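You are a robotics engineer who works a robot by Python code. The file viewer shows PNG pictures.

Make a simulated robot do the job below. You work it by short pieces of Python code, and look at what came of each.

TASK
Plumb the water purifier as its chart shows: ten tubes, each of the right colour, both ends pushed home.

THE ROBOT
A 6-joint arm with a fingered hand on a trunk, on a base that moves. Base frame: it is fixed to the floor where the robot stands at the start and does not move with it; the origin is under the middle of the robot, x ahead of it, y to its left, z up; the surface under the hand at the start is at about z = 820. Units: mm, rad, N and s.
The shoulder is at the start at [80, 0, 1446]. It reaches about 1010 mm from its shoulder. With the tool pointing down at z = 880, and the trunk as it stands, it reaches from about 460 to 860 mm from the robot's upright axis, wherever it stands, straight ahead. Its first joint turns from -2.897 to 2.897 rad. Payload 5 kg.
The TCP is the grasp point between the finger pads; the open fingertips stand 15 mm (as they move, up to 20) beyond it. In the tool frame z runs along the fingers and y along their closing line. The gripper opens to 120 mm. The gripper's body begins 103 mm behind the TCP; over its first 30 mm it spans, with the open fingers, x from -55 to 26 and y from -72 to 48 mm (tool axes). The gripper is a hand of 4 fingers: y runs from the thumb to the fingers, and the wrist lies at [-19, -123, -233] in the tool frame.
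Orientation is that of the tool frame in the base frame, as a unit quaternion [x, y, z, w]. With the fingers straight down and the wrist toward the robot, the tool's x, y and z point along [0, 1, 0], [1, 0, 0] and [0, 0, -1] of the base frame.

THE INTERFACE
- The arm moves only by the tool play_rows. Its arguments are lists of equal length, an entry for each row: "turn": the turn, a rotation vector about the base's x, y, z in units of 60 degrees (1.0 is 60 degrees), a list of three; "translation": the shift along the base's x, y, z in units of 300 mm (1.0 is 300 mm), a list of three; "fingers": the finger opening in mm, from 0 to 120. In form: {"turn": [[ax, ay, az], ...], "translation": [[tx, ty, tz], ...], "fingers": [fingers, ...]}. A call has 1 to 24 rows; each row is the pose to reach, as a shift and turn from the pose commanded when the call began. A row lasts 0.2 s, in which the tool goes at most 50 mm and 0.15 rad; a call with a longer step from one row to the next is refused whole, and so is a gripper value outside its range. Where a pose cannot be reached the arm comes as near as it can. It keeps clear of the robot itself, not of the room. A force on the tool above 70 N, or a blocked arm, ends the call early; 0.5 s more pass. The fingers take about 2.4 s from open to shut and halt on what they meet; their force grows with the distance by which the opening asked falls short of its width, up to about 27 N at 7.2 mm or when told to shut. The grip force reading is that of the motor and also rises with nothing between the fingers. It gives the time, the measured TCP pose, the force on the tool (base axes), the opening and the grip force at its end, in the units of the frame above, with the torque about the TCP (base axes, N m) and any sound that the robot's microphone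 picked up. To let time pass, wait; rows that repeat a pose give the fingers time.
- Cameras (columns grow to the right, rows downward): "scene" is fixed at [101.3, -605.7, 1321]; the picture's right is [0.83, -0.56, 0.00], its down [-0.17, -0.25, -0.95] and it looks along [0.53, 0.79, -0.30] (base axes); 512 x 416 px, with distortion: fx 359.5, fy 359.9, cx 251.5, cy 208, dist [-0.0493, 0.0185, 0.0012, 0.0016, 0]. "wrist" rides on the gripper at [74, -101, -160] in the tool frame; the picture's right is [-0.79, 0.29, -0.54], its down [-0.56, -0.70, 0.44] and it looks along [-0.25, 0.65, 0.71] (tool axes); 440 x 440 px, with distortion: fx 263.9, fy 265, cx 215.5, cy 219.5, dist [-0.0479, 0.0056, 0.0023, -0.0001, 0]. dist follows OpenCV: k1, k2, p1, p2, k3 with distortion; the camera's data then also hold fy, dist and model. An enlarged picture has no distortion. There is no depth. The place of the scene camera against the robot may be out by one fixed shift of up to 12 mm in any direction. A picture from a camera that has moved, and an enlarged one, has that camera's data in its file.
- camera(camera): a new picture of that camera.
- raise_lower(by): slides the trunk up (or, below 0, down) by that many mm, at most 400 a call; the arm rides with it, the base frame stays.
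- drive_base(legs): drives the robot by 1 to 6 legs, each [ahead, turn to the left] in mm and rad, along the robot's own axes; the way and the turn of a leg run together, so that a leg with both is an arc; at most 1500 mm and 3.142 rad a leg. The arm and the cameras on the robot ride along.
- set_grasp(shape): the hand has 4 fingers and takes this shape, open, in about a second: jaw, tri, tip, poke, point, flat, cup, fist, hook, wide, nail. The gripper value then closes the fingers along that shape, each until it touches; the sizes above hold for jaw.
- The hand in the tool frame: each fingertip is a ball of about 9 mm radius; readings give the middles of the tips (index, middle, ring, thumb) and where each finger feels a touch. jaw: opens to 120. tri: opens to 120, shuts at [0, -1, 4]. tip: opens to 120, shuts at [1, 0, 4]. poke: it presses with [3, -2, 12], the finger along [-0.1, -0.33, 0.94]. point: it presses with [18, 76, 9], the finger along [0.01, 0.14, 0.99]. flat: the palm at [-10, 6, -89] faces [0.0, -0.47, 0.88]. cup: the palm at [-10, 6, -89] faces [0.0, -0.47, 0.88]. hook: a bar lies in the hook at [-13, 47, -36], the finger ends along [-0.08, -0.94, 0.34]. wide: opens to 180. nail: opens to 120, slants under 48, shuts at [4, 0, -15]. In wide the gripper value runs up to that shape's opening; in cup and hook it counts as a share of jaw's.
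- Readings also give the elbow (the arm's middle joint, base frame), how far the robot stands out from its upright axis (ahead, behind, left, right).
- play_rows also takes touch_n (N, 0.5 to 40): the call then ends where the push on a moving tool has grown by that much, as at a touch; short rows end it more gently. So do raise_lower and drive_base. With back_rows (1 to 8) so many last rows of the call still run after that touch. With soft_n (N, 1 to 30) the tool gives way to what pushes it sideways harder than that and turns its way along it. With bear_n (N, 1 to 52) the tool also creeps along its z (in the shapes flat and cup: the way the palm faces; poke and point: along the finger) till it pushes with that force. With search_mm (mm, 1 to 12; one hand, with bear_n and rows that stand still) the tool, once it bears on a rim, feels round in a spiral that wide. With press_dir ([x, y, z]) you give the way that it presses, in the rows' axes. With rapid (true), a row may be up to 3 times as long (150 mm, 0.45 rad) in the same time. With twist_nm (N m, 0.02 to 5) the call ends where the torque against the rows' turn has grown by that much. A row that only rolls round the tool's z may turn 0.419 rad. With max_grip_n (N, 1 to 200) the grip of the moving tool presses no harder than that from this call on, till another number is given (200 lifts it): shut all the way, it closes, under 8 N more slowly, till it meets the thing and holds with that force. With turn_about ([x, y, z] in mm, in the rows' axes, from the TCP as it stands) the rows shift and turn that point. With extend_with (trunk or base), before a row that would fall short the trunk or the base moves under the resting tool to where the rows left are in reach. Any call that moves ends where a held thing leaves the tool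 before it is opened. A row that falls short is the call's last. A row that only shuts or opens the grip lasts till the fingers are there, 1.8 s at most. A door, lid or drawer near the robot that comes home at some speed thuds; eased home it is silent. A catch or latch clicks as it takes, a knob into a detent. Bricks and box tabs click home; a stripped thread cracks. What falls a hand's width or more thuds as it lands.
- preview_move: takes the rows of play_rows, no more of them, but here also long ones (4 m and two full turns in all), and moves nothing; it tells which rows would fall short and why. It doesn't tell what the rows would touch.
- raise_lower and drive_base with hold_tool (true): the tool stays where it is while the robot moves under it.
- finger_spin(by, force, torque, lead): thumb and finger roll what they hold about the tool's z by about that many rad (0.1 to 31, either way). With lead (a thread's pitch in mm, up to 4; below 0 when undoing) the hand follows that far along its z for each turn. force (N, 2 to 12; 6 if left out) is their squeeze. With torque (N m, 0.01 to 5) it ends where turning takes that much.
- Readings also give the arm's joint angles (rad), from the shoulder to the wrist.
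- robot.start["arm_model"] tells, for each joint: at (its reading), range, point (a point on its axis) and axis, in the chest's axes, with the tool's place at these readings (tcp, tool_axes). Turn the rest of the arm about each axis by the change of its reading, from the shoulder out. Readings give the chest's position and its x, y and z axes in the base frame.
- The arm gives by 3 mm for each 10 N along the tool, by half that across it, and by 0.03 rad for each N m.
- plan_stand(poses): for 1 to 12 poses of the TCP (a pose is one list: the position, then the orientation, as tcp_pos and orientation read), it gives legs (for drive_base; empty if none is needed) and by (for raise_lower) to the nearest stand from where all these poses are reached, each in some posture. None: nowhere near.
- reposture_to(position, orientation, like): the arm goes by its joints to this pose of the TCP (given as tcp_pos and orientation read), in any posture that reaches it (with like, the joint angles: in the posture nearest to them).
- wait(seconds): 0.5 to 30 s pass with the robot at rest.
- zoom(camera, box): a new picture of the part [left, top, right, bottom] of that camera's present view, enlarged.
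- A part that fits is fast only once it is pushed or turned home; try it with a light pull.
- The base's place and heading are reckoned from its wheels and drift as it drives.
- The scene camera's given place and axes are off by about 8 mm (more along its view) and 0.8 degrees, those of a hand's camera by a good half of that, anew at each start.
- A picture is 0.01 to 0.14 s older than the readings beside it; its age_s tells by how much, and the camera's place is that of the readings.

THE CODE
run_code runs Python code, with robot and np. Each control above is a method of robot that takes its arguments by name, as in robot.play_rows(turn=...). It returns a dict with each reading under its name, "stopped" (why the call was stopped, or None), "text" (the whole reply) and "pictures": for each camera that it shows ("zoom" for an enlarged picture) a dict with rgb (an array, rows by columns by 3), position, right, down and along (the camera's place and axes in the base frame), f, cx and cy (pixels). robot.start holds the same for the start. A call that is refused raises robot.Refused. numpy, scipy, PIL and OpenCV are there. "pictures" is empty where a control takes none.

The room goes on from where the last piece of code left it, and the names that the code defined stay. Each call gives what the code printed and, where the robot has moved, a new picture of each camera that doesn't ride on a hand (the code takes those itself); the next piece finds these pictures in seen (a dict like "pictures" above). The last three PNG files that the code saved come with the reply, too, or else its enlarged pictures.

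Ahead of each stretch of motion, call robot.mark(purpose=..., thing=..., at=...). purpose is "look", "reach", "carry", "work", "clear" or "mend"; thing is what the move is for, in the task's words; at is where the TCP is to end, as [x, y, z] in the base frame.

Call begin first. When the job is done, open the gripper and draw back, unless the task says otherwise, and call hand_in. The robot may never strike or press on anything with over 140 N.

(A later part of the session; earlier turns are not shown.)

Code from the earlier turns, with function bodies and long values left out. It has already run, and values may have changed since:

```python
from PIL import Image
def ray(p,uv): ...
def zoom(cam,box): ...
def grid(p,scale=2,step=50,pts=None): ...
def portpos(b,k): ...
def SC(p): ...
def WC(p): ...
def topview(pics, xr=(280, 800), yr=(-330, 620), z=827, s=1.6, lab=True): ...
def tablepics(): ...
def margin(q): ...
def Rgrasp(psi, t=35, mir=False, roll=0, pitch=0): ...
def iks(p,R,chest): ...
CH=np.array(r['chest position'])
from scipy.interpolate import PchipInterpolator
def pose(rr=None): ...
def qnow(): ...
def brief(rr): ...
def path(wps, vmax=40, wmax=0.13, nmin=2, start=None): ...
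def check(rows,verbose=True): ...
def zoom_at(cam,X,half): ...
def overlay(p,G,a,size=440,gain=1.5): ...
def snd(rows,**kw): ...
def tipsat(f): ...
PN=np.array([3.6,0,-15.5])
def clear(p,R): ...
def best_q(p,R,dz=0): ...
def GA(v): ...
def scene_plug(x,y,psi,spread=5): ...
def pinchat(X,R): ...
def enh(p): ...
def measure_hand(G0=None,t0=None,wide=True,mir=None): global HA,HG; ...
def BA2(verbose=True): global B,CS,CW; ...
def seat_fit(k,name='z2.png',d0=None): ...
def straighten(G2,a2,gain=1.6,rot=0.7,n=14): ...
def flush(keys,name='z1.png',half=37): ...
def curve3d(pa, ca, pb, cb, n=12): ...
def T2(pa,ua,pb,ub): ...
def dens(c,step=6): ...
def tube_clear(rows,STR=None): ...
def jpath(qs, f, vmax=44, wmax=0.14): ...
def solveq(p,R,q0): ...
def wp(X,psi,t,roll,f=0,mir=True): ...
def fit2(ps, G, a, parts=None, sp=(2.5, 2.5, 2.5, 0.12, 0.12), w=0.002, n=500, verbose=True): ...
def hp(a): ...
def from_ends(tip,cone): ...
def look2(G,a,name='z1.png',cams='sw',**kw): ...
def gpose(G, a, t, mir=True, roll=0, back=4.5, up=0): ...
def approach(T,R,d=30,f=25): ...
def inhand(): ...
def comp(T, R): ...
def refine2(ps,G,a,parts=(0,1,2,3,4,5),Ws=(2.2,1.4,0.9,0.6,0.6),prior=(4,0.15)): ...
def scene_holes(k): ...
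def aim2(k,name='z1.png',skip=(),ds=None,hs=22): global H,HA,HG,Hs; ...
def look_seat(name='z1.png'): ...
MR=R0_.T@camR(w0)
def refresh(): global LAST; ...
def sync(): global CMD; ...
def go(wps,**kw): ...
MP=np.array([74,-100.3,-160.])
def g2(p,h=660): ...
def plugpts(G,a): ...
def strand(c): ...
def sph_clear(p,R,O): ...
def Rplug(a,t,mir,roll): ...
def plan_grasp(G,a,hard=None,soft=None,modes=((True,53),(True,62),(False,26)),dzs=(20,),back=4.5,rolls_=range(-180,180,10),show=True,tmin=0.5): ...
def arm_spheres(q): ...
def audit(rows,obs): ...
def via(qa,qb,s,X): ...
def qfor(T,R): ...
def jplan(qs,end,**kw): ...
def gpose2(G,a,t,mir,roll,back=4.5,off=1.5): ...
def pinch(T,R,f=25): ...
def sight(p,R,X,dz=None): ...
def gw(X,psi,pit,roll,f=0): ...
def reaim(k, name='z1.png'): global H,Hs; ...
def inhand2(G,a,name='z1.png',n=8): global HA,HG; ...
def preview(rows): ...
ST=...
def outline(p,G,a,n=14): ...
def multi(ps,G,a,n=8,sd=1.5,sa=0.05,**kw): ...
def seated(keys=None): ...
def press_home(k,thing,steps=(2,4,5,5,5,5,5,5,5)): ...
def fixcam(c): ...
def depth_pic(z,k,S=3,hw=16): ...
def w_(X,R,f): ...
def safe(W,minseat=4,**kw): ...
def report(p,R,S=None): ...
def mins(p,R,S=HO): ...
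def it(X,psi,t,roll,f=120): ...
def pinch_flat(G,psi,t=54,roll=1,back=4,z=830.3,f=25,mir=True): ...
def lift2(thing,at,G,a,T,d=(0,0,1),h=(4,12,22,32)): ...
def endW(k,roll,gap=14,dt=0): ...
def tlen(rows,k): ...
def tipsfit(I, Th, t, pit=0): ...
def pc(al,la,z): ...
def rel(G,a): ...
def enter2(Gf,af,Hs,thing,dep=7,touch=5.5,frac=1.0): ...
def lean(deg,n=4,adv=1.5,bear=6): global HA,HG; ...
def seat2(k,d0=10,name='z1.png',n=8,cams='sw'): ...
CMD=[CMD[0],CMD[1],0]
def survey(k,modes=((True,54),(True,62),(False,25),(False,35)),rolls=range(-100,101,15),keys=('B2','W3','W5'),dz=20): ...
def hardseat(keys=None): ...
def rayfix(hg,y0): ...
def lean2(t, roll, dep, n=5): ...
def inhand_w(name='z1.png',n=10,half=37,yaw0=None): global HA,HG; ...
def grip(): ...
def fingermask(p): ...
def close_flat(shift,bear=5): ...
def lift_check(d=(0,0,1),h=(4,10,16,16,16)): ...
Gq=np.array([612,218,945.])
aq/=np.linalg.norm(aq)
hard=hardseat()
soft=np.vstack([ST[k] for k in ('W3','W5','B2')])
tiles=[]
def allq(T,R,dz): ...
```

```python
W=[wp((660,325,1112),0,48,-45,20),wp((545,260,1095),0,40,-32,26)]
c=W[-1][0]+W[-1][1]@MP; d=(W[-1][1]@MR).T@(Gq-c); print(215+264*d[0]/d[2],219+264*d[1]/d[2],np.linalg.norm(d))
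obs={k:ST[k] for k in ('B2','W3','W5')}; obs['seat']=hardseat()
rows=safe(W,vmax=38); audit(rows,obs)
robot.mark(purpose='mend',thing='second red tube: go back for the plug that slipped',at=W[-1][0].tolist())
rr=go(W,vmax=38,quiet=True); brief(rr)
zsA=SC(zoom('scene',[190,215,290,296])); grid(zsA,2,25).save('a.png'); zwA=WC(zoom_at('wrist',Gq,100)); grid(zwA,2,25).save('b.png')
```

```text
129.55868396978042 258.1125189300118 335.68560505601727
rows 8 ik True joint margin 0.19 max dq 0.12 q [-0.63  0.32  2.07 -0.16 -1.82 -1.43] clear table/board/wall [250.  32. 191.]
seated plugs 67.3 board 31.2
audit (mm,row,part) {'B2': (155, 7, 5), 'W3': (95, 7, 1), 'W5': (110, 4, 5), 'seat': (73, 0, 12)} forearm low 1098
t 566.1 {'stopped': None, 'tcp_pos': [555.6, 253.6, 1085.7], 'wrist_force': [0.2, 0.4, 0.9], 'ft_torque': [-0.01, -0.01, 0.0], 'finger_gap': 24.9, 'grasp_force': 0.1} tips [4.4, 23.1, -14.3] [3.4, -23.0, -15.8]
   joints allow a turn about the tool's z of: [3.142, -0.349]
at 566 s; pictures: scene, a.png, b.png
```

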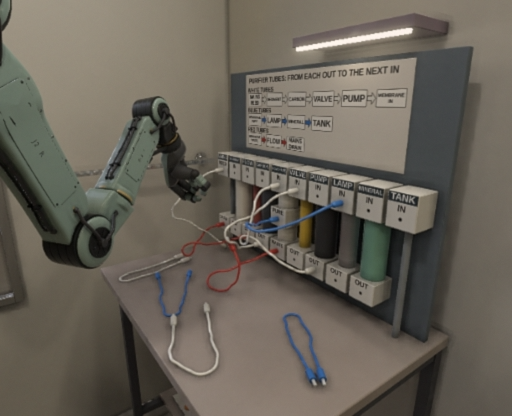

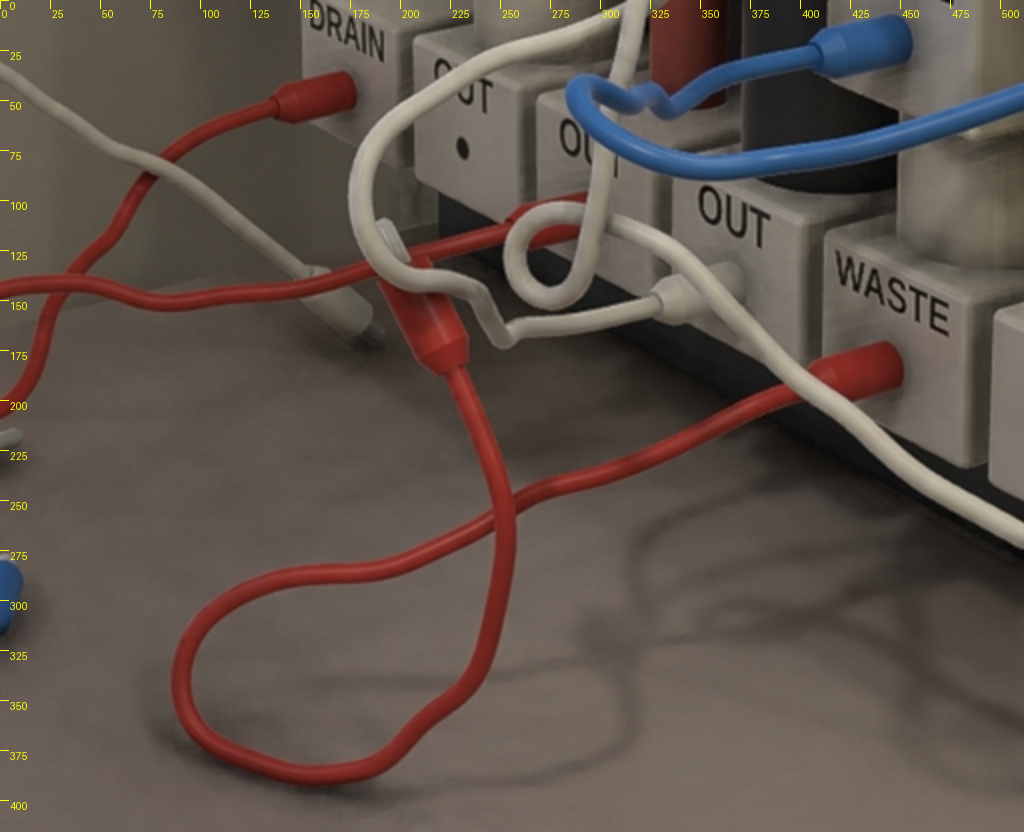

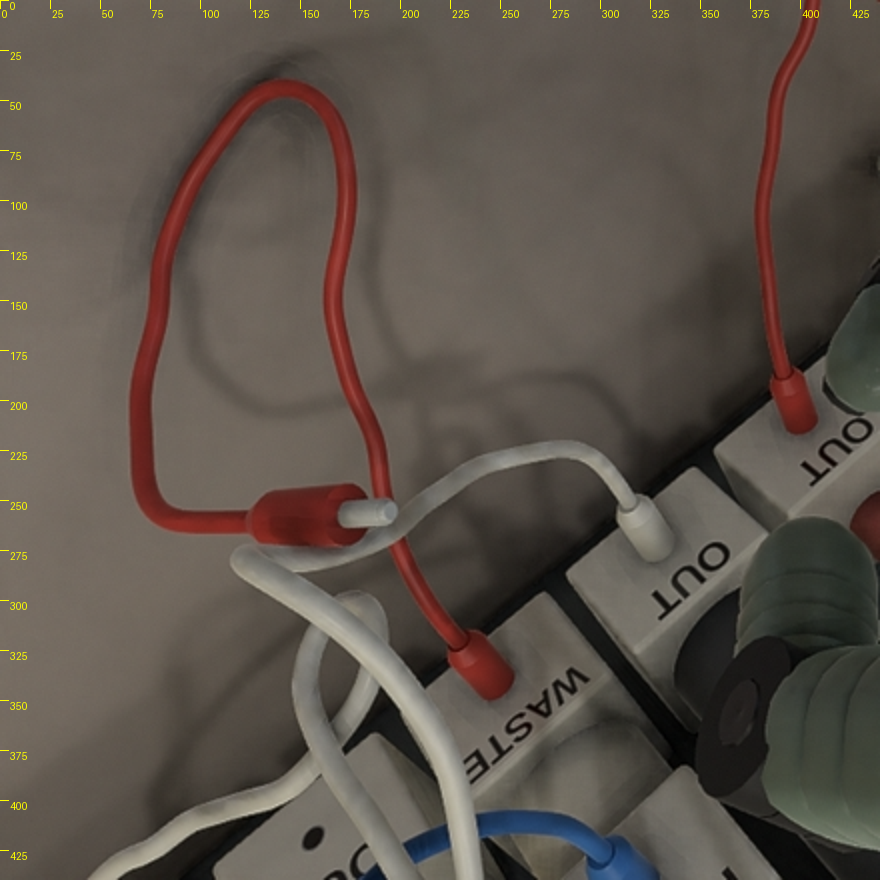

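```python
tip=T2(zsA,(191,112),zwA,(194,255)); cone=T2(zsA,(226,183),zwA,(128,260)); print(tip,cone); G8,a8=from_ends(tip,cone)
zs=SC(zoom_at('scene',G8+8*a8,16)); zw=WC(zoom_at('wrist',G8+8*a8,37)); G8,a8=multi([zs,zw],G8,a8,n=6)
cR=curve3d(zsA,[(226,183),(245,225),(253,270),(243,325),(215,360),(180,385),(140,386),(100,365),(90,335),(110,302),(150,287),(200,282),(260,252),(320,230),(405,190)],zwA,[(128,260),(90,260),(72,235),(72,185),(80,130),(100,85),(125,52),(145,44),(167,65),(173,100),(166,150),(187,220),(198,270),(230,322)],n=16); print(cR.round(0))
cW=curve3d(zwA,[(315,252),(290,227),(260,226),(220,245),(190,270),(150,281),(122,277)],zsA,[(328,152),(280,162),(252,170),(240,148),(215,138),(195,135),(182,110),(181,85)],n=10); print(cW.round(0))
cW2=curve3d(zwA,[(122,279),(150,300),(190,335),(220,375),(233,438)],zsA,[(181,85),(195,60),(240,32),(290,17),(315,5)],n=6); print(cW2.round(0))
```

```text
[587.9 195.4 983.6   0.5] [592.7 168.9 950.9   0.6]
    [111, 123] [591.65 177.8  961.03] [104.8  51.6] tip z 984.5
    [111, 122] [591.65 177.81 961.03] [104.8  51.6] tip z 984.5
    [111, 121] [591.65 177.8  961.03] [104.8  51.6] tip z 984.5
[[612. 199. 936.   0.]
 [597. 156. 930.   0.]
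 [597. 149. 906.   0.]
 [596. 156. 877.   0.]
 [587. 169. 851.   0.]
 [574. 190. 829.   0.]
 [560. 218. 820.   0.]
 [550. 240. 831.   0.]
 [559. 249. 854.   0.]
 [550. 185. 896.   0.]
 [569. 168. 900.   0.]
 [621. 208. 880.   0.]
 [618. 159. 912.   0.]
 [667. 189. 897.   0.]
 [693. 183. 905.   0.]
 [721. 181. 911.   1.]]
[[ 721.  257.  910.    0.]
 [ 689.  255.  913.    0.]
 [ 606.  235.  984.    0.]
 [ 627.  228.  949.    0.]
 [ 593.  213.  983.    0.]
 [ 626.  201.  946.    0.]
 [ 581.  192.  998.    0.]
 [ 575.  183. 1000.    0.]
 [ 571.  175.  997.    0.]
 [ 572.  168.  985.    0.]]
[[ 562.  170. 1008.    6.]
 [ 571.  174. 1011.    0.]
 [ 583.  176. 1022.    0.]
 [ 601.  176. 1029.    0.]
 [ 620.  171. 1034.    0.]
 [ 637.  162. 1040.    0.]]
at 566 s; pictures: z1.png
```

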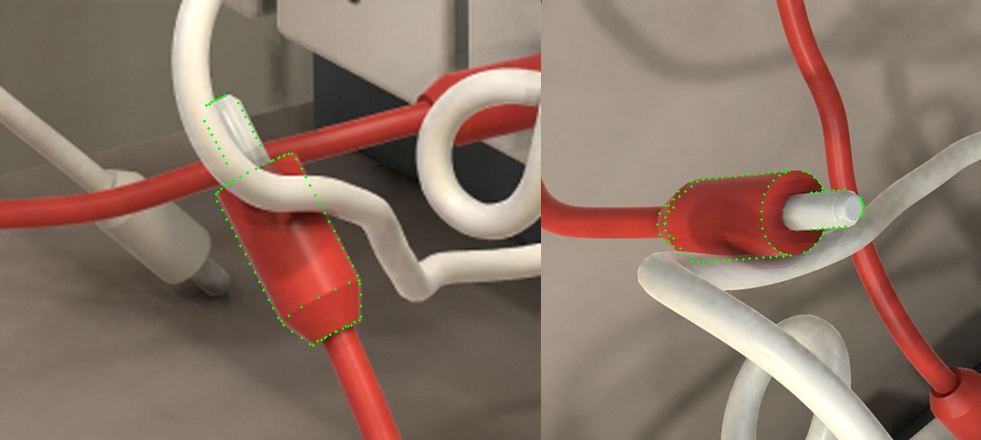

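```python
def dtw3d(pa,ca,pb,cb,m=90):
    def dense(c,m):
        c=np.array(c,float); s=np.r_[0,np.cumsum(np.linalg.norm(np.diff(c,axis=0),axis=1))]; return PchipInterpolator(s,c)(np.linspace(0,s[-1],m))
    ra=[ray(pa,u) for u in dense(ca,m)]; rb=[ray(pb,u) for u in dense(cb,m)]; oa,ob=ra[0][0],rb[0][0]; A=np.array([r[1] for r in ra]); Bv=np.array([r[1] for r in rb]); w=oa-ob
    b=A@Bv.T; d=(A@w)[:,None]; e=(Bv@w)[None]; sa=(b*e-d)/(1-b*b); sb=(e-b*d)/(1-b*b); Pa=oa+sa[...,None]*A[:,None]; Pb=ob+sb[...,None]*Bv[None]; E=np.linalg.norm(Pa-Pb,axis=2); P=(Pa+Pb)/2
    D=np.full((m,m),1e9); D[0,0]=E[0,0]**2; bk={}
    for i in range(m):
        for j in range(m):
            if i==j==0: continue
            c=[(D[i-a,j-b_]+0.35*np.sum((P[i,j]-P[i-a,j-b_])**2)/ (1+0.0),(i-a,j-b_)) for a,b_ in ((1,1),(1,0),(0,1)) if i>=a and j>=b_]; v,k=min(c); D[i,j]=v+E[i,j]**2; bk[i,j]=k
    k=(m-1,m-1); pth=[k]
    while k!=(0,0): k=bk[k]; pth.append(k)
    pth=pth[::-1]; from scipy.ndimage import gaussian_filter1d as gf
    X=gf(np.array([P[k] for k in pth]),2,axis=0,mode='nearest'); er=np.array([E[k] for k in pth]); print('length %.0f, miss max %.1f'%(np.linalg.norm(np.diff(X,axis=0),axis=1).sum(),er.max())); return X
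cW=dtw3d(zsA,[(328,152),(280,162),(252,170),(240,148),(215,138),(195,135),(182,110),(181,85),(195,60),(240,32),(290,17),(315,5)],zwA,[(315,252),(290,227),(260,226),(220,245),(190,270),(150,281),(124,277),(122,281),(150,300),(190,335),(220,375),(233,438)]); print(cW[::8].round(0))
cR=dtw3d(zsA,[(226,183),(245,225),(253,270),(243,325),(215,360),(180,385),(140,386),(100,365),(90,335),(110,302),(150,287),(200,282),(260,252),(320,230),(405,190)],zwA,[(128,260),(90,260),(72,235),(72,185),(80,130),(100,85),(125,52),(145,44),(167,65),(173,100),(166,150),(187,220),(198,270),(230,322)]); print(cR[::10].round(0))
d=cW-G8; al=d@a8; r=np.linalg.norm(d-al[:,None]*a8,axis=1); j=np.argmin(np.where((al>-14)&(al<30),r,99)); print('touch',cW[j],al[j],r[j])
```

```text
length 307, miss max 6.0
[[ 719.  257.  910.]
 [ 697.  256.  912.]
 [ 674.  247.  917.]
 [ 653.  233.  923.]
 [ 638.  217.  933.]
 [ 626.  201.  946.]
 [ 615.  189.  959.]
 [ 603.  179.  968.]
 [ 589.  173.  976.]
 [ 577.  169.  982.]
 [ 569.  168.  992.]
 [ 569.  173. 1008.]
 [ 579.  176. 1020.]
 [ 595.  177. 1027.]
 [ 612.  174. 1032.]
 [ 628.  168. 1036.]
 [ 641.  161. 1040.]]
length 410, miss max 2.3
[[594. 168. 948.]
 [597. 150. 914.]
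 [595. 156. 875.]
 [581. 178. 840.]
 [563. 211. 823.]
 [551. 246. 840.]
 [578. 237. 867.]
 [612. 212. 875.]
 [651. 197. 891.]
 [693. 183. 905.]]
touch [595.95 175.64 972.59] 7.081160741553115 10.329623728213921
at 566 s; pictures: none, as the robot has not moved
```

```python
ST['W3']=strand(np.vstack([cW,[(667,149,1061),(694,112,1102),(722,104,1109)]])); RT=strand(cR[8:])
hard=hardseat(); res=[]
for t in (5,15,25,35,45):
    for roll in range(-120,61,10):
        for back in (2,):
            T,R=gpose2(G8,a8,t,False,roll,back=back,off=0); cl=clear(T,R)
            if cl[0]<3: continue
            q=best_q(T,R,20)
            if not q or q[1]<0.1: continue
            tp=T+tipsat(24)@R.T; dt=(np.linalg.norm(tp[:,None]-ST['W3'][None,:,:3],axis=2).min(1)-12).round(0)
            ps=[T-dd*R[:,2] for dd in (0,15,30,50)]
            f=lambda O:min(sph_clear(p,R,O) for p in ps)
            print(t,roll,'table %.0f'%cl[0],'tips',dt,'W3 %.0f(%d) W5 %.0f(%d) B2 %.0f(%d) own %.0f(%d) hard %.0f'%(*f(ST['W3']),*f(ST['W5']),*f(ST['B2']),*f(RT),f(hard)[0]),'z',R[:,2].round(2),q)
```

```text
5 -70 table 23 tips [ 2. 22.] W3 2(0) W5 -6(0) B2 11(3) own 10(10) hard 111 z [ 0.82  0.55 -0.14] ([-0.42, -0.11, 1.32, -2.59, -0.69, -2.71], 0.28)
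5 -50 table 76 tips [ 1. 23.] W3 1(0) W5 -10(0) B2 -8(3) own 11(10) hard 99 z [ 0.6   0.73 -0.33] ([-0.19, -0.17, 1.54, 2.53, -0.26, -1.59], 0.33)
5 -40 table 102 tips [-0. 21.] W3 -1(0) W5 -8(2) B2 -14(4) own 12(10) hard 92 z [ 0.45  0.79 -0.41] ([-0.09, -0.15, 1.6, 1.63, -0.39, -0.7], 0.96)
5 -30 table 109 tips [-2. 20.] W3 -2(0) W5 -9(9) B2 -18(4) own 12(10) hard 81 z [ 0.3   0.83 -0.47] ([-0.01, -0.1, 1.63, 1.3, -0.62, -0.37], 0.94)
5 -20 table 110 tips [-3. 17.] W3 -4(0) W5 -10(0) B2 -17(30) own 13(10) hard 71 z [ 0.13  0.85 -0.51] ([0.05, -0.03, 1.62, 1.17, -0.86, -0.24], 0.94)
5 -10 table 111 tips [-6. 15.] W3 -6(0) W5 -11(2) B2 -19(30) own 13(10) hard 64 z [-0.04  0.84 -0.54] ([0.08, 0.06, 1.58, 1.1, -1.08, -0.16], 0.93)
5 0 table 108 tips [-7. 12.] W3 -8(0) W5 -10(25) B2 -26(15) own 13(10) hard 57 z [-0.21  0.81 -0.55] ([0.1, 0.16, 1.5, 1.06, -1.27, -0.12], 0.74)
5 10 table 104 tips [-8.  9.] W3 -9(0) W5 -14(12) B2 -35(15) own 13(10) hard 48 z [-0.38  0.75 -0.54] ([0.09, 0.26, 1.39, 1.03, -1.44, -0.11], 0.57)
5 20 table 100 tips [-6.  7.] W3 -6(0) W5 -10(12) B2 -38(15) own 13(10) hard 34 z [-0.53  0.67 -0.51] ([0.08, 0.38, 1.24, 1.0, -1.58, -0.12], 0.42)
5 30 table 95 tips [-2.  5.] W3 -8(2) W5 -12(28) B2 -49(16) own 13(23) hard -17 z [-0.67  0.58 -0.47] ([0.06, 0.5, 1.04, 0.97, -1.7, -0.16], 0.31)
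5 40 table 91 tips [1. 4.] W3 -12(2) W5 -9(10) B2 -50(17) own 13(23) hard -53 z [-0.79  0.47 -0.41] ([0.04, 0.66, 0.77, 0.91, -1.77, -0.24], 0.23)
15 -50 table 43 tips [ 1. 23.] W3 1(0) W5 -10(0) B2 -6(26) own 4(10) hard 100 z [ 0.55  0.81 -0.18] ([-0.14, -0.11, 1.39, 2.55, -0.51, -1.52], 0.31)
15 -40 table 68 tips [-0. 22.] W3 -1(0) W5 -9(9) B2 -18(4) own 4(10) hard 93 z [ 0.41  0.87 -0.26] ([-0.04, -0.1, 1.46, 2.0, -0.56, -0.97], 0.87)
15 -30 table 92 tips [-2. 20.] W3 -2(0) W5 -8(2) B2 -12(30) own 5(10) hard 82 z [ 0.26  0.91 -0.32] ([0.03, -0.06, 1.49, 1.63, -0.72, -0.6], 1.08)
15 -20 table 104 tips [-3. 17.] W3 -4(0) W5 -10(0) B2 -13(30) own 5(10) hard 73 z [ 0.1   0.93 -0.36] ([0.08, 0.0, 1.48, 1.43, -0.91, -0.38], 1.08)
15 -10 table 104 tips [-6. 15.] W3 -6(0) W5 -8(2) B2 -23(14) own 5(10) hard 65 z [-0.07  0.92 -0.39] ([0.11, 0.08, 1.44, 1.31, -1.1, -0.26], 0.91)
15 0 table 101 tips [-7. 12.] W3 -8(0) W5 -10(2) B2 -16(15) own 6(10) hard 60 z [-0.23  0.89 -0.4 ] ([0.13, 0.18, 1.37, 1.24, -1.28, -0.18], 0.73)
15 10 table 97 tips [-8.  9.] W3 -9(0) W5 -16(12) B2 -28(15) own 6(10) hard 53 z [-0.39  0.83 -0.39] ([0.12, 0.28, 1.26, 1.19, -1.43, -0.14], 0.57)
15 20 table 93 tips [-6.  7.] W3 -7(0) W5 -10(12) B2 -26(15) own 6(10) hard 44 z [-0.54  0.76 -0.36] ([0.11, 0.4, 1.11, 1.14, -1.57, -0.13], 0.44)
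15 30 table 89 tips [-3.  5.] W3 -8(2) W5 -18(28) B2 -30(16) own 6(10) hard 11 z [-0.68  0.67 -0.32] ([0.09, 0.53, 0.9, 1.09, -1.68, -0.15], 0.32)
15 40 table 85 tips [1. 4.] W3 -12(2) W5 -14(13) B2 -23(17) own 5(10) hard -10 z [-0.79  0.56 -0.26] ([0.06, 0.71, 0.56, 1.02, -1.74, -0.25], 0.26)
25 -50 table 10 tips [ 1. 23.] W3 1(0) W5 -10(0) B2 6(3) own -4(10) hard 100 z [ 0.49  0.87 -0.03] ([-0.1, -0.04, 1.2, 2.6, -0.77, -1.48], 0.26)
25 -40 table 33 tips [-0. 22.] W3 -1(0) W5 -7(0) B2 2(4) own -3(10) hard 93 z [ 0.36  0.93 -0.1 ] ([-0.02, -0.03, 1.28, 2.22, -0.76, -1.09], 0.65)
25 -30 table 56 tips [-2. 20.] W3 -2(0) W5 -11(2) B2 5(4) own -3(10) hard 83 z [ 0.21  0.96 -0.16] ([0.05, -0.0, 1.31, 1.89, -0.85, -0.76], 0.97)
25 -20 table 77 tips [-3. 17.] W3 -4(0) W5 -10(0) B2 3(30) own -3(10) hard 74 z [ 0.06  0.98 -0.2 ] ([0.1, 0.05, 1.32, 1.67, -0.98, -0.52], 1.02)
25 -10 table 95 tips [-6. 15.] W3 -6(0) W5 -11(26) B2 -1(14) own -2(10) hard 67 z [-0.09  0.97 -0.22] ([0.13, 0.12, 1.29, 1.52, -1.14, -0.35], 0.87)
25 0 table 95 tips [-7. 12.] W3 -8(0) W5 -11(2) B2 3(14) own -2(10) hard 56 z [-0.25  0.94 -0.23] ([0.14, 0.21, 1.22, 1.42, -1.29, -0.24], 0.72)
25 10 table 91 tips [-8.  9.] W3 -9(0) W5 -18(27) B2 -3(15) own -2(10) hard 47 z [-0.4   0.89 -0.22] ([0.14, 0.31, 1.11, 1.34, -1.44, -0.17], 0.57)
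25 20 table 88 tips [-6.  7.] W3 -7(0) W5 -12(12) B2 -2(15) own -2(10) hard 42 z [-0.54  0.82 -0.2 ] ([0.13, 0.42, 0.96, 1.28, -1.56, -0.15], 0.44)
25 30 table 82 tips [-3.  5.] W3 -7(2) W5 -20(29) B2 -3(16) own -2(10) hard 35 z [-0.66  0.73 -0.16] ([0.11, 0.56, 0.73, 1.21, -1.67, -0.17], 0.34)
35 -30 table 20 tips [-1. 20.] W3 -2(0) W5 -12(2) B2 15(3) own -9(10) hard 83 z [0.16 0.99 0.01] ([0.05, 0.07, 1.11, 2.1, -1.01, -0.87], 0.76)
35 -20 table 39 tips [-3. 17.] W3 -4(0) W5 -13(3) B2 19(3) own -9(10) hard 73 z [ 0.03  1.   -0.03] ([0.1, 0.11, 1.13, 1.88, -1.09, -0.63], 0.92)
35 -10 table 57 tips [-5. 15.] W3 -6(0) W5 -13(26) B2 23(3) own -9(10) hard 61 z [-0.11  0.99 -0.05] ([0.13, 0.17, 1.1, 1.72, -1.2, -0.45], 0.81)
35 0 table 72 tips [-7. 12.] W3 -8(0) W5 -10(4) B2 25(7) own -9(10) hard 50 z [-0.25  0.97 -0.06] ([0.15, 0.25, 1.05, 1.59, -1.32, -0.31], 0.68)
35 10 table 78 tips [-8.  9.] W3 -9(0) W5 -17(27) B2 20(7) own -9(10) hard 44 z [-0.39  0.92 -0.05] ([0.15, 0.34, 0.95, 1.5, -1.45, -0.22], 0.56)
35 20 table 74 tips [-6.  7.] W3 -7(0) W5 -10(27) B2 16(7) own -9(10) hard 40 z [-0.52  0.86 -0.03] ([0.14, 0.45, 0.79, 1.41, -1.57, -0.18], 0.44)
35 30 table 68 tips [-3.  5.] W3 -6(2) W5 -21(29) B2 4(18) own -9(10) hard 33 z [-0.63  0.78  0.01] ([0.13, 0.61, 0.52, 1.33, -1.66, -0.21], 0.35)
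45 -10 table 19 tips [-5. 15.] W3 -6(0) W5 -11(3) B2 29(3) own -7(10) hard 59 z [-0.13  0.98  0.12] ([0.11, 0.24, 0.88, 1.9, -1.29, -0.54], 0.72)
45 0 table 34 tips [-7. 12.] W3 -8(0) W5 -15(4) B2 35(3) own -8(10) hard 50 z [-0.25  0.96  0.12] ([0.13, 0.3, 0.84, 1.76, -1.38, -0.39], 0.63)
45 10 table 46 tips [-8.  9.] W3 -9(0) W5 -17(4) B2 35(7) own -8(10) hard 45 z [-0.37  0.92  0.12] ([0.14, 0.39, 0.75, 1.65, -1.48, -0.28], 0.53)
45 20 table 55 tips [-6.  7.] W3 -7(0) W5 -9(30) B2 29(7) own -8(10) hard 40 z [-0.48  0.87  0.14] ([0.14, 0.5, 0.58, 1.55, -1.58, -0.23], 0.43)
at 566 s; pictures: none, as the robot has not moved
```

```python
for roll in (-10,0,15,30,45):
    R=Rgrasp(0,23,False,roll); T=pinchat(portpos(B,'U2')-[19,0,0],R); T0=T-[40,0,0]; print(roll,np.round(clear(T,R)),[(dz,best_q(T,R,dz),(best_q(T0,R,dz) or [0,0])[1]) for dz in (20,70,110)])
T,R=gpose2(G8,a8,23,False,-42,back=2,off=0); print(R.round(2)); Tg,Rg=T,R
pre=(T-30*R[:,2]+[-4,0,-3],R,26); pre2=(T-48*R[:,2]+[-45,10,-5],R,26)
qa=qnow(); qb=qfor(pre2[0],pre2[1]); print(qa,qb)
qs=[qa,via(qa,qb,0.33,(510,225,1045)),via(qa,qb,0.66,(505,180,1000)),qb]
W,rows=jplan(qs,pre2); W=W+[pre]; obs={k:ST[k] for k in ('B2','W3','W5')}; obs['own']=RT; obs['plug']=plugpts(G8,a8); obs['seat']=hardseat()
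rows=path(W,vmax=40,wmax=0.14); check(rows); audit(rows,obs); preview(rows)
for i,(p,R1,f) in enumerate(rows): print(i,(p+R1@PN).round(0),[(k,*np.round(sph_clear(p,R1,o)).astype(int).tolist()) for k,o in obs.items()][:5])
```

```text
-10 [274.   9.  82.] [(20, None, 0.08), (70, None, 0.19), (110, None, 0)]
0 [281.   9. 113.] [(20, ([-0.7, 1.04, 0.68, -0.75, -1.83, 2.25], 0.18), 0.06), (70, ([-0.7, 1.05, 0.49, -0.73, -1.7, 2.37], 0.3), 0.15), (110, None, 0.24)]
15 [275.   9. 167.] [(20, ([-0.64, 0.91, 1.01, -0.55, -1.85, 2.22], 0.15), 0.05), (70, ([-0.64, 0.88, 0.92, -0.53, -1.75, 2.28], 0.25), 0.15), (110, ([-0.64, 0.87, 0.82, -0.53, -1.66, 2.34], 0.35), 0.23)]
30 [266.   9. 225.] [(20, ([-0.57, 0.82, 1.22, -0.31, -1.84, 2.25], 0.17), 0.08), (70, ([-0.57, 0.78, 1.15, -0.31, -1.73, 2.28], 0.27), 0.18), (110, ([-0.57, 0.75, 1.08, -0.3, -1.64, 2.31], 0.37), 0.27)]
45 [258.   9. 254.] [(20, ([-0.49, 0.74, 1.37, -0.06, -1.78, 2.3], 0.23), 0.15), (70, ([-0.49, 0.69, 1.3, -0.06, -1.67, 2.31], 0.34), 0.26), (110, ([-0.49, 0.66, 1.24, -0.06, -1.57, 2.31], 0.43), 0.36)]
[[-0.34  0.85  0.4 ]
 [ 0.27 -0.32  0.91]
 [ 0.9   0.42 -0.12]]
[-0.64  0.31  2.08 -0.16 -1.82 -1.43] [ 0.08 -0.2   1.44  2.16 -0.81 -1.07]
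rows 23 ik True joint margin 0.19 max dq 0.17 q [ 0.08 -0.2   1.44  2.16 -0.81 -1.07] clear table/board/wall [ 36. 175. 280.]
rows 24 ik True joint margin 0.19 max dq 0.17 q [ 0.05 -0.08  1.33  2.18 -0.78 -1.09] clear table/board/wall [ 36. 131. 280.]
audit (mm,row,part) {'B2': (-1, 18, 12), 'W3': (16, 19, 0), 'W5': (11, 23, 0), 'own': (26, 23, 23), 'plug': (17, 23, 0), 'seat': (119, 23, 2)} forearm low 877
preview: every row is in reach
fingertips at the last pose, as now bent (base frame): [[595.0, 143.0, 969.0], [561.0, 110.0, 948.0], [561.0, 95.0, 929.0], [556.0, 155.0, 949.0]]
0 [ 544.  258. 1087.] [('B2', 148, 5), ('W3', 94, 5), ('W5', 122, 5), ('own', 191, 1), ('plug', 116, 0)]
1 [ 539.  253. 1076.] [('B2', 136, 5), ('W3', 80, 5), ('W5', 116, 5), ('own', 178, 1), ('plug', 104, 1)]
2 [ 532.  246. 1065.] [('B2', 126, 5), ('W3', 67, 5), ('W5', 114, 5), ('own', 164, 5), ('plug', 93, 1)]
3 [ 522.  239. 1058.] [('B2', 121, 5), ('W3', 60, 5), ('W5', 115, 5), ('own', 154, 5), ('plug', 89, 1)]
4 [ 512.  231. 1056.] [('B2', 117, 5), ('W3', 60, 5), ('W5', 116, 5), ('own', 150, 5), ('plug', 89, 5)]
5 [ 502.  223. 1059.] [('B2', 116, 5), ('W3', 65, 5), ('W5', 121, 5), ('own', 152, 5), ('plug', 95, 5)]
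6 [ 496.  211. 1055.] [('B2', 110, 5), ('W3', 66, 5), ('W5', 121, 5), ('own', 147, 5), ('plug', 97, 5)]
7 [ 497.  198. 1046.] [('B2', 100, 5), ('W3', 64, 5), ('W5', 114, 10), ('own', 137, 5), ('plug', 94, 1)]
8 [ 498.  186. 1036.] [('B2', 90, 6), ('W3', 51, 10), ('W5', 104, 10), ('own', 128, 5), ('plug', 82, 23)]
9 [ 500.  176. 1026.] [('B2', 82, 6), ('W3', 38, 23), ('W5', 94, 23), ('own', 121, 5), ('plug', 72, 23)]
10 [ 502.  169. 1018.] [('B2', 69, 10), ('W3', 29, 23), ('W5', 83, 23), ('own', 116, 5), ('plug', 65, 23)]
11 [ 502.  166. 1013.] [('B2', 54, 13), ('W3', 25, 23), ('W5', 77, 23), ('own', 108, 10), ('plug', 62, 23)]
12 [ 501.  170. 1012.] [('B2', 44, 13), ('W3', 23, 11), ('W5', 74, 23), ('own', 104, 10), ('plug', 59, 23)]
13 [ 500.  176. 1014.] [('B2', 39, 13), ('W3', 22, 11), ('W5', 74, 23), ('own', 102, 10), ('plug', 58, 23)]
14 [ 502.  179. 1016.] [('B2', 35, 13), ('W3', 20, 11), ('W5', 71, 23), ('own', 99, 10), ('plug', 56, 23)]
15 [ 506.  178. 1016.] [('B2', 28, 28), ('W3', 18, 11), ('W5', 67, 23), ('own', 94, 10), ('plug', 54, 23)]
16 [ 511.  175. 1014.] [('B2', 20, 28), ('W3', 18, 11), ('W5', 61, 11), ('own', 88, 10), ('plug', 51, 23)]
17 [ 517.  170. 1010.] [('B2', 7, 12), ('W3', 20, 23), ('W5', 55, 11), ('own', 79, 23), ('plug', 49, 23)]
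18 [ 522.  163. 1002.] [('B2', -1, 12), ('W3', 20, 0), ('W5', 51, 11), ('own', 69, 23), ('plug', 49, 23)]
19 [526. 156. 990.] [('B2', 12, 12), ('W3', 16, 0), ('W5', 50, 11), ('own', 59, 23), ('plug', 47, 0)]
20 [528. 148. 975.] [('B2', 14, 3), ('W3', 20, 0), ('W5', 54, 11), ('own', 53, 23), ('plug', 44, 0)]
21 [530. 143. 960.] [('B2', 16, 3), ('W3', 29, 0), ('W5', 54, 2), ('own', 50, 11), ('plug', 41, 0)]
22 [556. 146. 960.] [('B2', 8, 3), ('W3', 19, 0), ('W5', 30, 0), ('own', 34, 23), ('plug', 24, 0)]
23 [576. 149. 960.] [('B2', 3, 4), ('W3', 19, 0), ('W5', 11, 0), ('own', 26, 23), ('plug', 17, 0)]
at 566 s; pictures: scene
```

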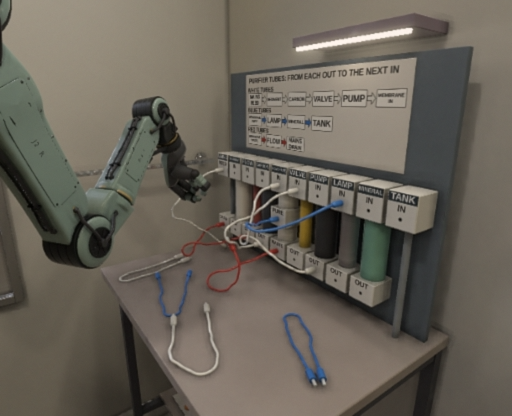

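```python
qs=[qa,via(qa,qb,0.33,(508,225,1035)),via(qa,qb,0.66,(500,180,982)),qb]
W=jpath(qs,26); W[-1]=pre2; W=W[:-3]+[pre2,pre]
rows=safe(W,vmax=34,wmax=0.135); audit(rows,obs)
robot.mark(purpose='mend',thing='second red tube: take the plug that leans on the white tube',at=Tg.tolist())
rr=go(W,vmax=34,wmax=0.135,quiet=True); brief(rr)
zs=SC(zoom_at('scene',G8+8*a8,18)); zw=WC(zoom_at('wrist',G8+8*a8,45)); G,a=multi([zs,zw],G8,a8,n=6); p_,R_=pose(); print(R_.T@(G-p_),R_.T@a)
wc=robot.camera(camera='wrist')['pictures']['wrist']; grid(wc,2).save('b.png')
```

```text
rows 25 ik True joint margin 0.19 max dq 0.16 q [ 0.05 -0.08  1.33  2.18 -0.78 -1.09] clear table/board/wall [ 36. 131. 281.]
seated plugs 107.4 board 130.6
audit (mm,row,part) {'B2': (3, 24, 4), 'W3': (13, 16, 11), 'W5': (11, 24, 0), 'own': (26, 24, 23), 'plug': (17, 24, 0), 'seat': (119, 24, 2)} forearm low 877
settled by [-0.21  1.84 -0.82]
t 572.0 {'stopped': None, 'tcp_pos': [583.5, 161.2, 954.0], 'wrist_force': [0.1, 0.4, 0.7], 'ft_torque': [0.01, -0.01, 0.0], 'finger_gap': 25.4, 'grasp_force': 0.1} tips [4.4, 23.1, -14.3] [3.4, -23.0, -15.8]
   joints allow a turn about the tool's z of: [0.349, -1.222]
    [67, 129] [592.82 180.34 961.42] [104.9  52. ] tip z 985.1
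    [67, 129] [592.82 180.34 961.42] [104.9  52. ] tip z 985.1
    [65, 129] [592.8  180.33 961.42] [104.9  52. ] tip z 985.1
[ 8.74  6.18 18.53] [0.92 0.01 0.39]
at 572 s; pictures: scene, z1.png, b.png
```

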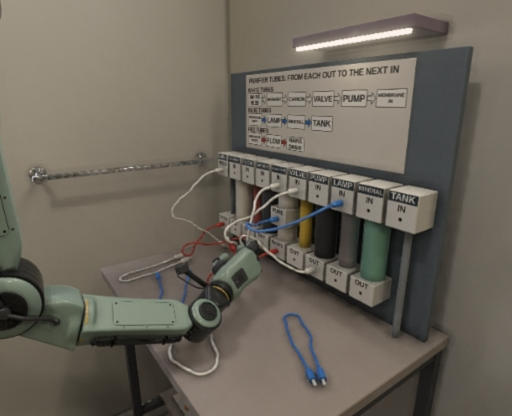

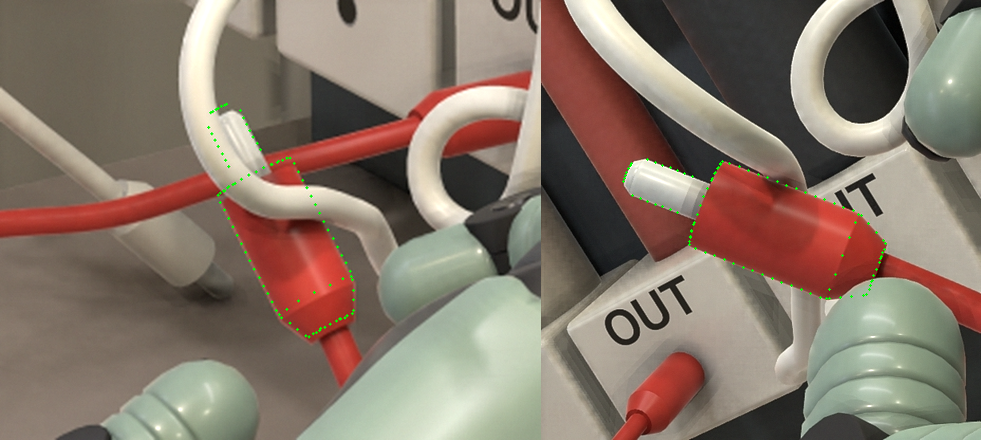

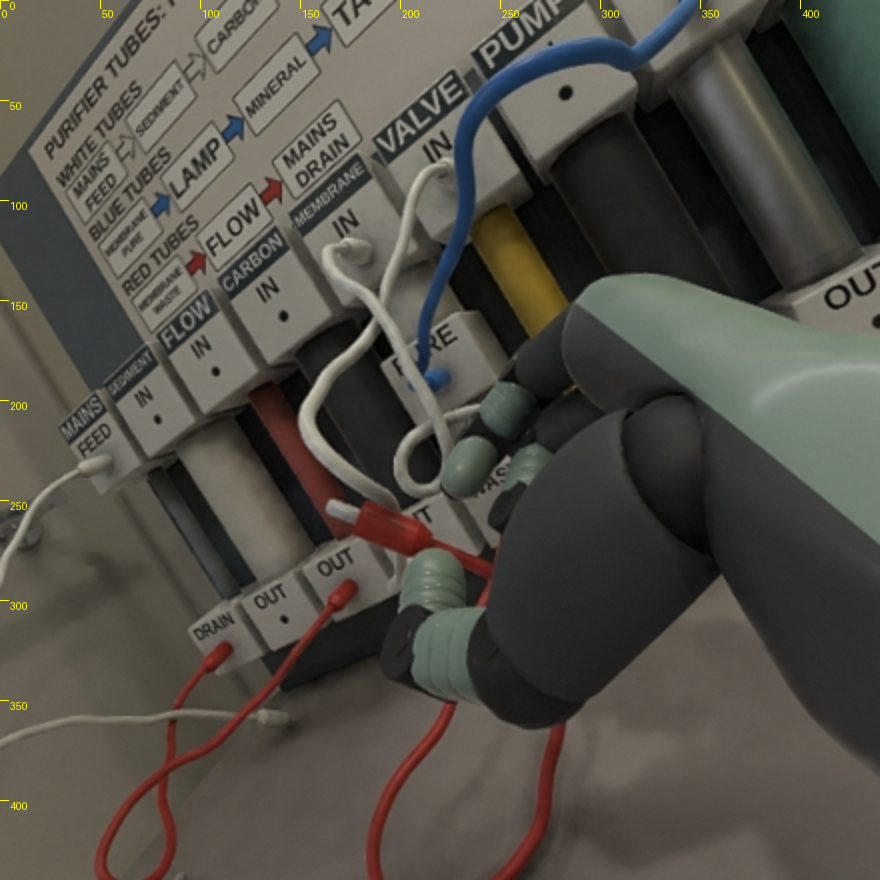

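```python
G8,a8=G.copy(),a.copy(); T,R=gpose2(G8,a8,23,False,-42,back=2.5,off=0.3); T=T-1.5*R[:,1]; Tc,Rc=comp(T,R)
W=[(Tc-16*Rc[:,2]-6*a8,Rc,21),(Tc-2*Rc[:,2]-5*a8,Rc,21),(Tc,Rc,21)]; rows=safe(W,vmax=11); rr=snd(rows); refresh()
zs=SC(zoom_at('scene',G8+8*a8,18)); zw=WC(zoom_at('wrist',G8+8*a8,42)); G,a=fit2([zw],G8,a8,sp=(2.5,2.5,2.5,0.1,0.1)); G,a=multi([zw],G,a,n=6,prior=(2,0.1)); p_,R_=pose(); HG,HA=R_.T@(G-p_),R_.T@a; grip()
Image.fromarray(enh(zw)).resize((880,880),Image.BICUBIC).save('a.png'); grid(zs,2).save('b.png')
```

```text
rows 6 ik True joint margin 0.59 max dq 0.03 q [-0.04 -0.05  1.3   2.27 -0.71 -1.16] clear table/board/wall [ 33. 114. 490.]
seated plugs 83.1 board 114.0
t 573.5 {'stopped': None, 'tcp_pos': [598.0, 191.5, 955.8], 'wrist_force': [-0.2, -0.1, -0.9], 'ft_torque': [0.02, 0.03, -0.02], 'finger_gap': 21.1, 'grasp_force': 0.2} tips [4.5, 20.1, -14.7] [2.5, -21.3, -16.0]
   joints allow a turn about the tool's z of: [0.349, -1.047]
plug G [592.23 180.47 962.06] heading 103.3 pitch 51.7 scores [0.98]
    [145] [593.16 181.06 961.86] [105.4  51.8] tip z 985.4
    [145] [593.16 181.06 961.87] [105.3  51.8] tip z 985.4
    [145] [593.16 181.06 961.87] [105.5  51.8] tip z 985.4
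in hand [  6.3   1.1 -12.2] t 22.8 yaw -0.5 back 3.7 off 2.0
at 574 s; pictures: scene, z1.png, a.png, b.png
```

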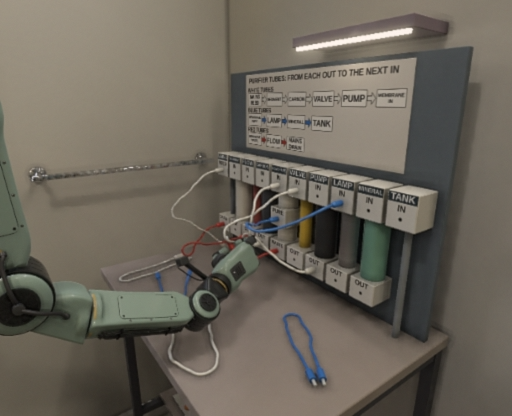

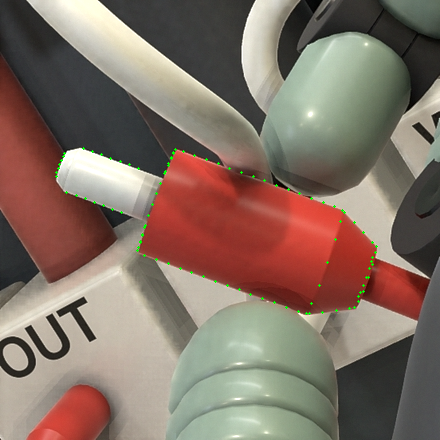

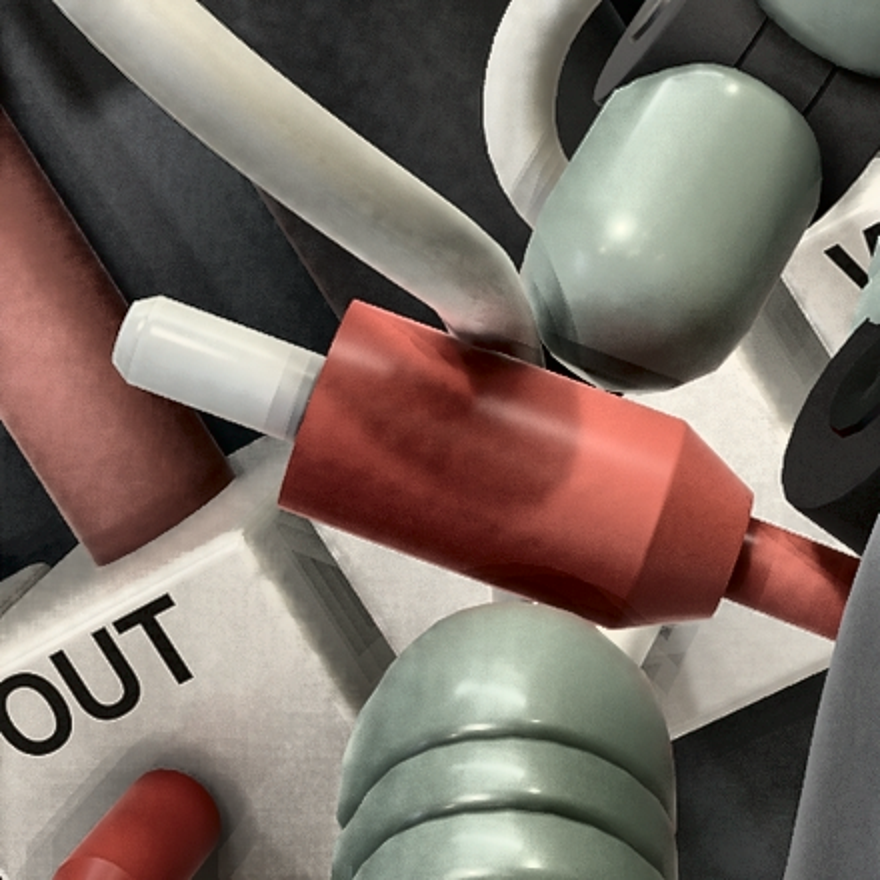

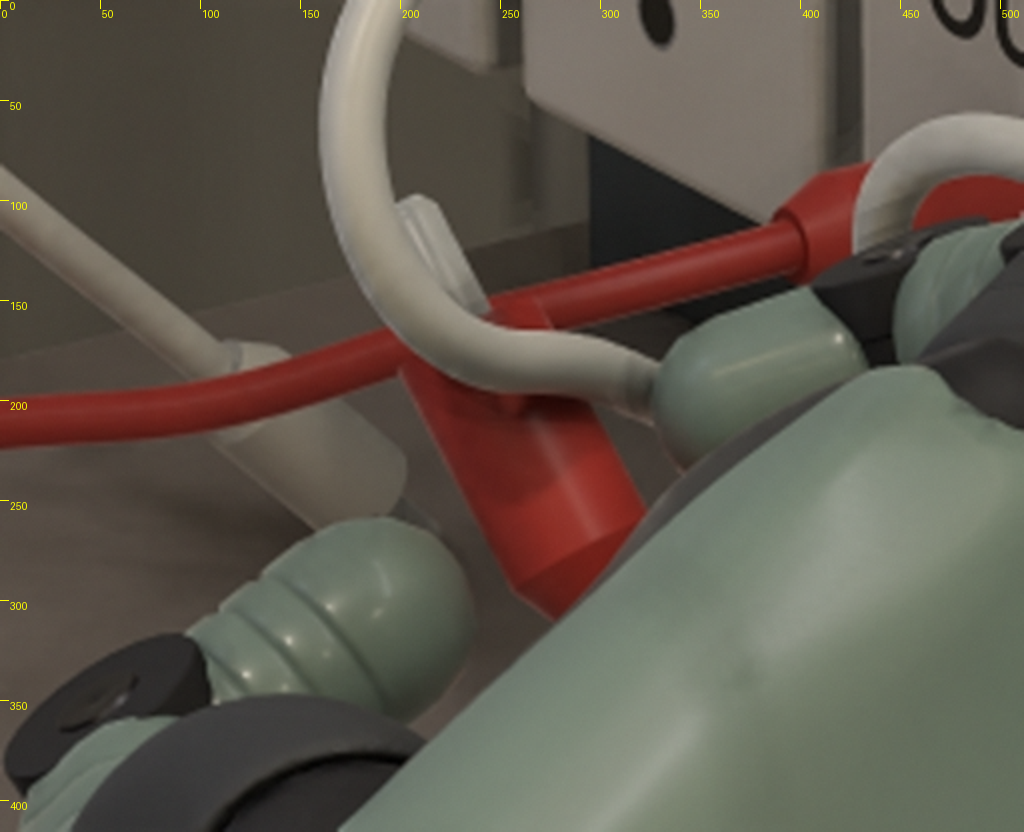

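```python
R1=CMD[1]; n_=R1@np.array([-0.39,0,0.92]); T1=CMD[0]+1.2*a+1.2*n_+0.6*R1[:,1]
rr=snd([(T1,R1,21),(T1,R1,0),(T1,R1,0)],max_grip_n=5); assert rr['finger_gap']>6.5
rr=snd([(T1,R1,0)]*2,max_grip_n=200); refresh()
zw,Gf,af=measure_hand(G0=(6,-1,-13),t0=23,mir=False); grip()
Image.fromarray(enh(zw)).resize((880,880),Image.BICUBIC).save('a.png'); zs=SC(zoom_at('scene',G8+8*a8,18)); grid(zs,2).save('b.png')
```

```text
t 575.6 {'stopped': None, 'tcp_pos': [597.9, 192.1, 954.9], 'wrist_force': [-1.2, -0.1, -0.6], 'ft_torque': [-0.01, 0.0, -0.02], 'finger_gap': 7.0, 'grasp_force': 5.2} tips [6.3, 10.6, -13.7] [3.3, -18.2, -15.5]
   mean force: [0.21, 0.02, -0.17] | touch: [[3.6, 3.2, -14.0], -, -, [4.3, -11.9, -16.4]] | joints allow a turn about the tool's z of: [0.349, -1.047]
t 576.3 {'stopped': None, 'tcp_pos': [597.9, 192.2, 955.0], 'wrist_force': [0.7, 0.6, -0.6], 'ft_torque': [-0.01, -0.02, -0.01], 'finger_gap': 5.0, 'grasp_force': 26.8} tips [4.6, 8.8, -14.1] [1.7, -18.0, -17.1]
   mean force: [-0.06, 0.3, -0.22] | touch: [[4.4, 3.2, -14.8], -, -, [4.4, -10.8, -16.6]] | joints allow a turn about the tool's z of: [0.349, -1.047]
in hand G [  7.25  -3.61 -12.93] t/yaw 18.3/-11.5 inliers 132/139 others [(96, '12.1/-15.4', -9.4)] | tip [577.57 201.7  982.99] axis [-0.36  0.59  0.72]
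in hand [  7.2  -3.6 -12.9] t 18.3 yaw -11.5 back 4.9 off 1.3
at 576 s; pictures: scene, a.png, b.png
```

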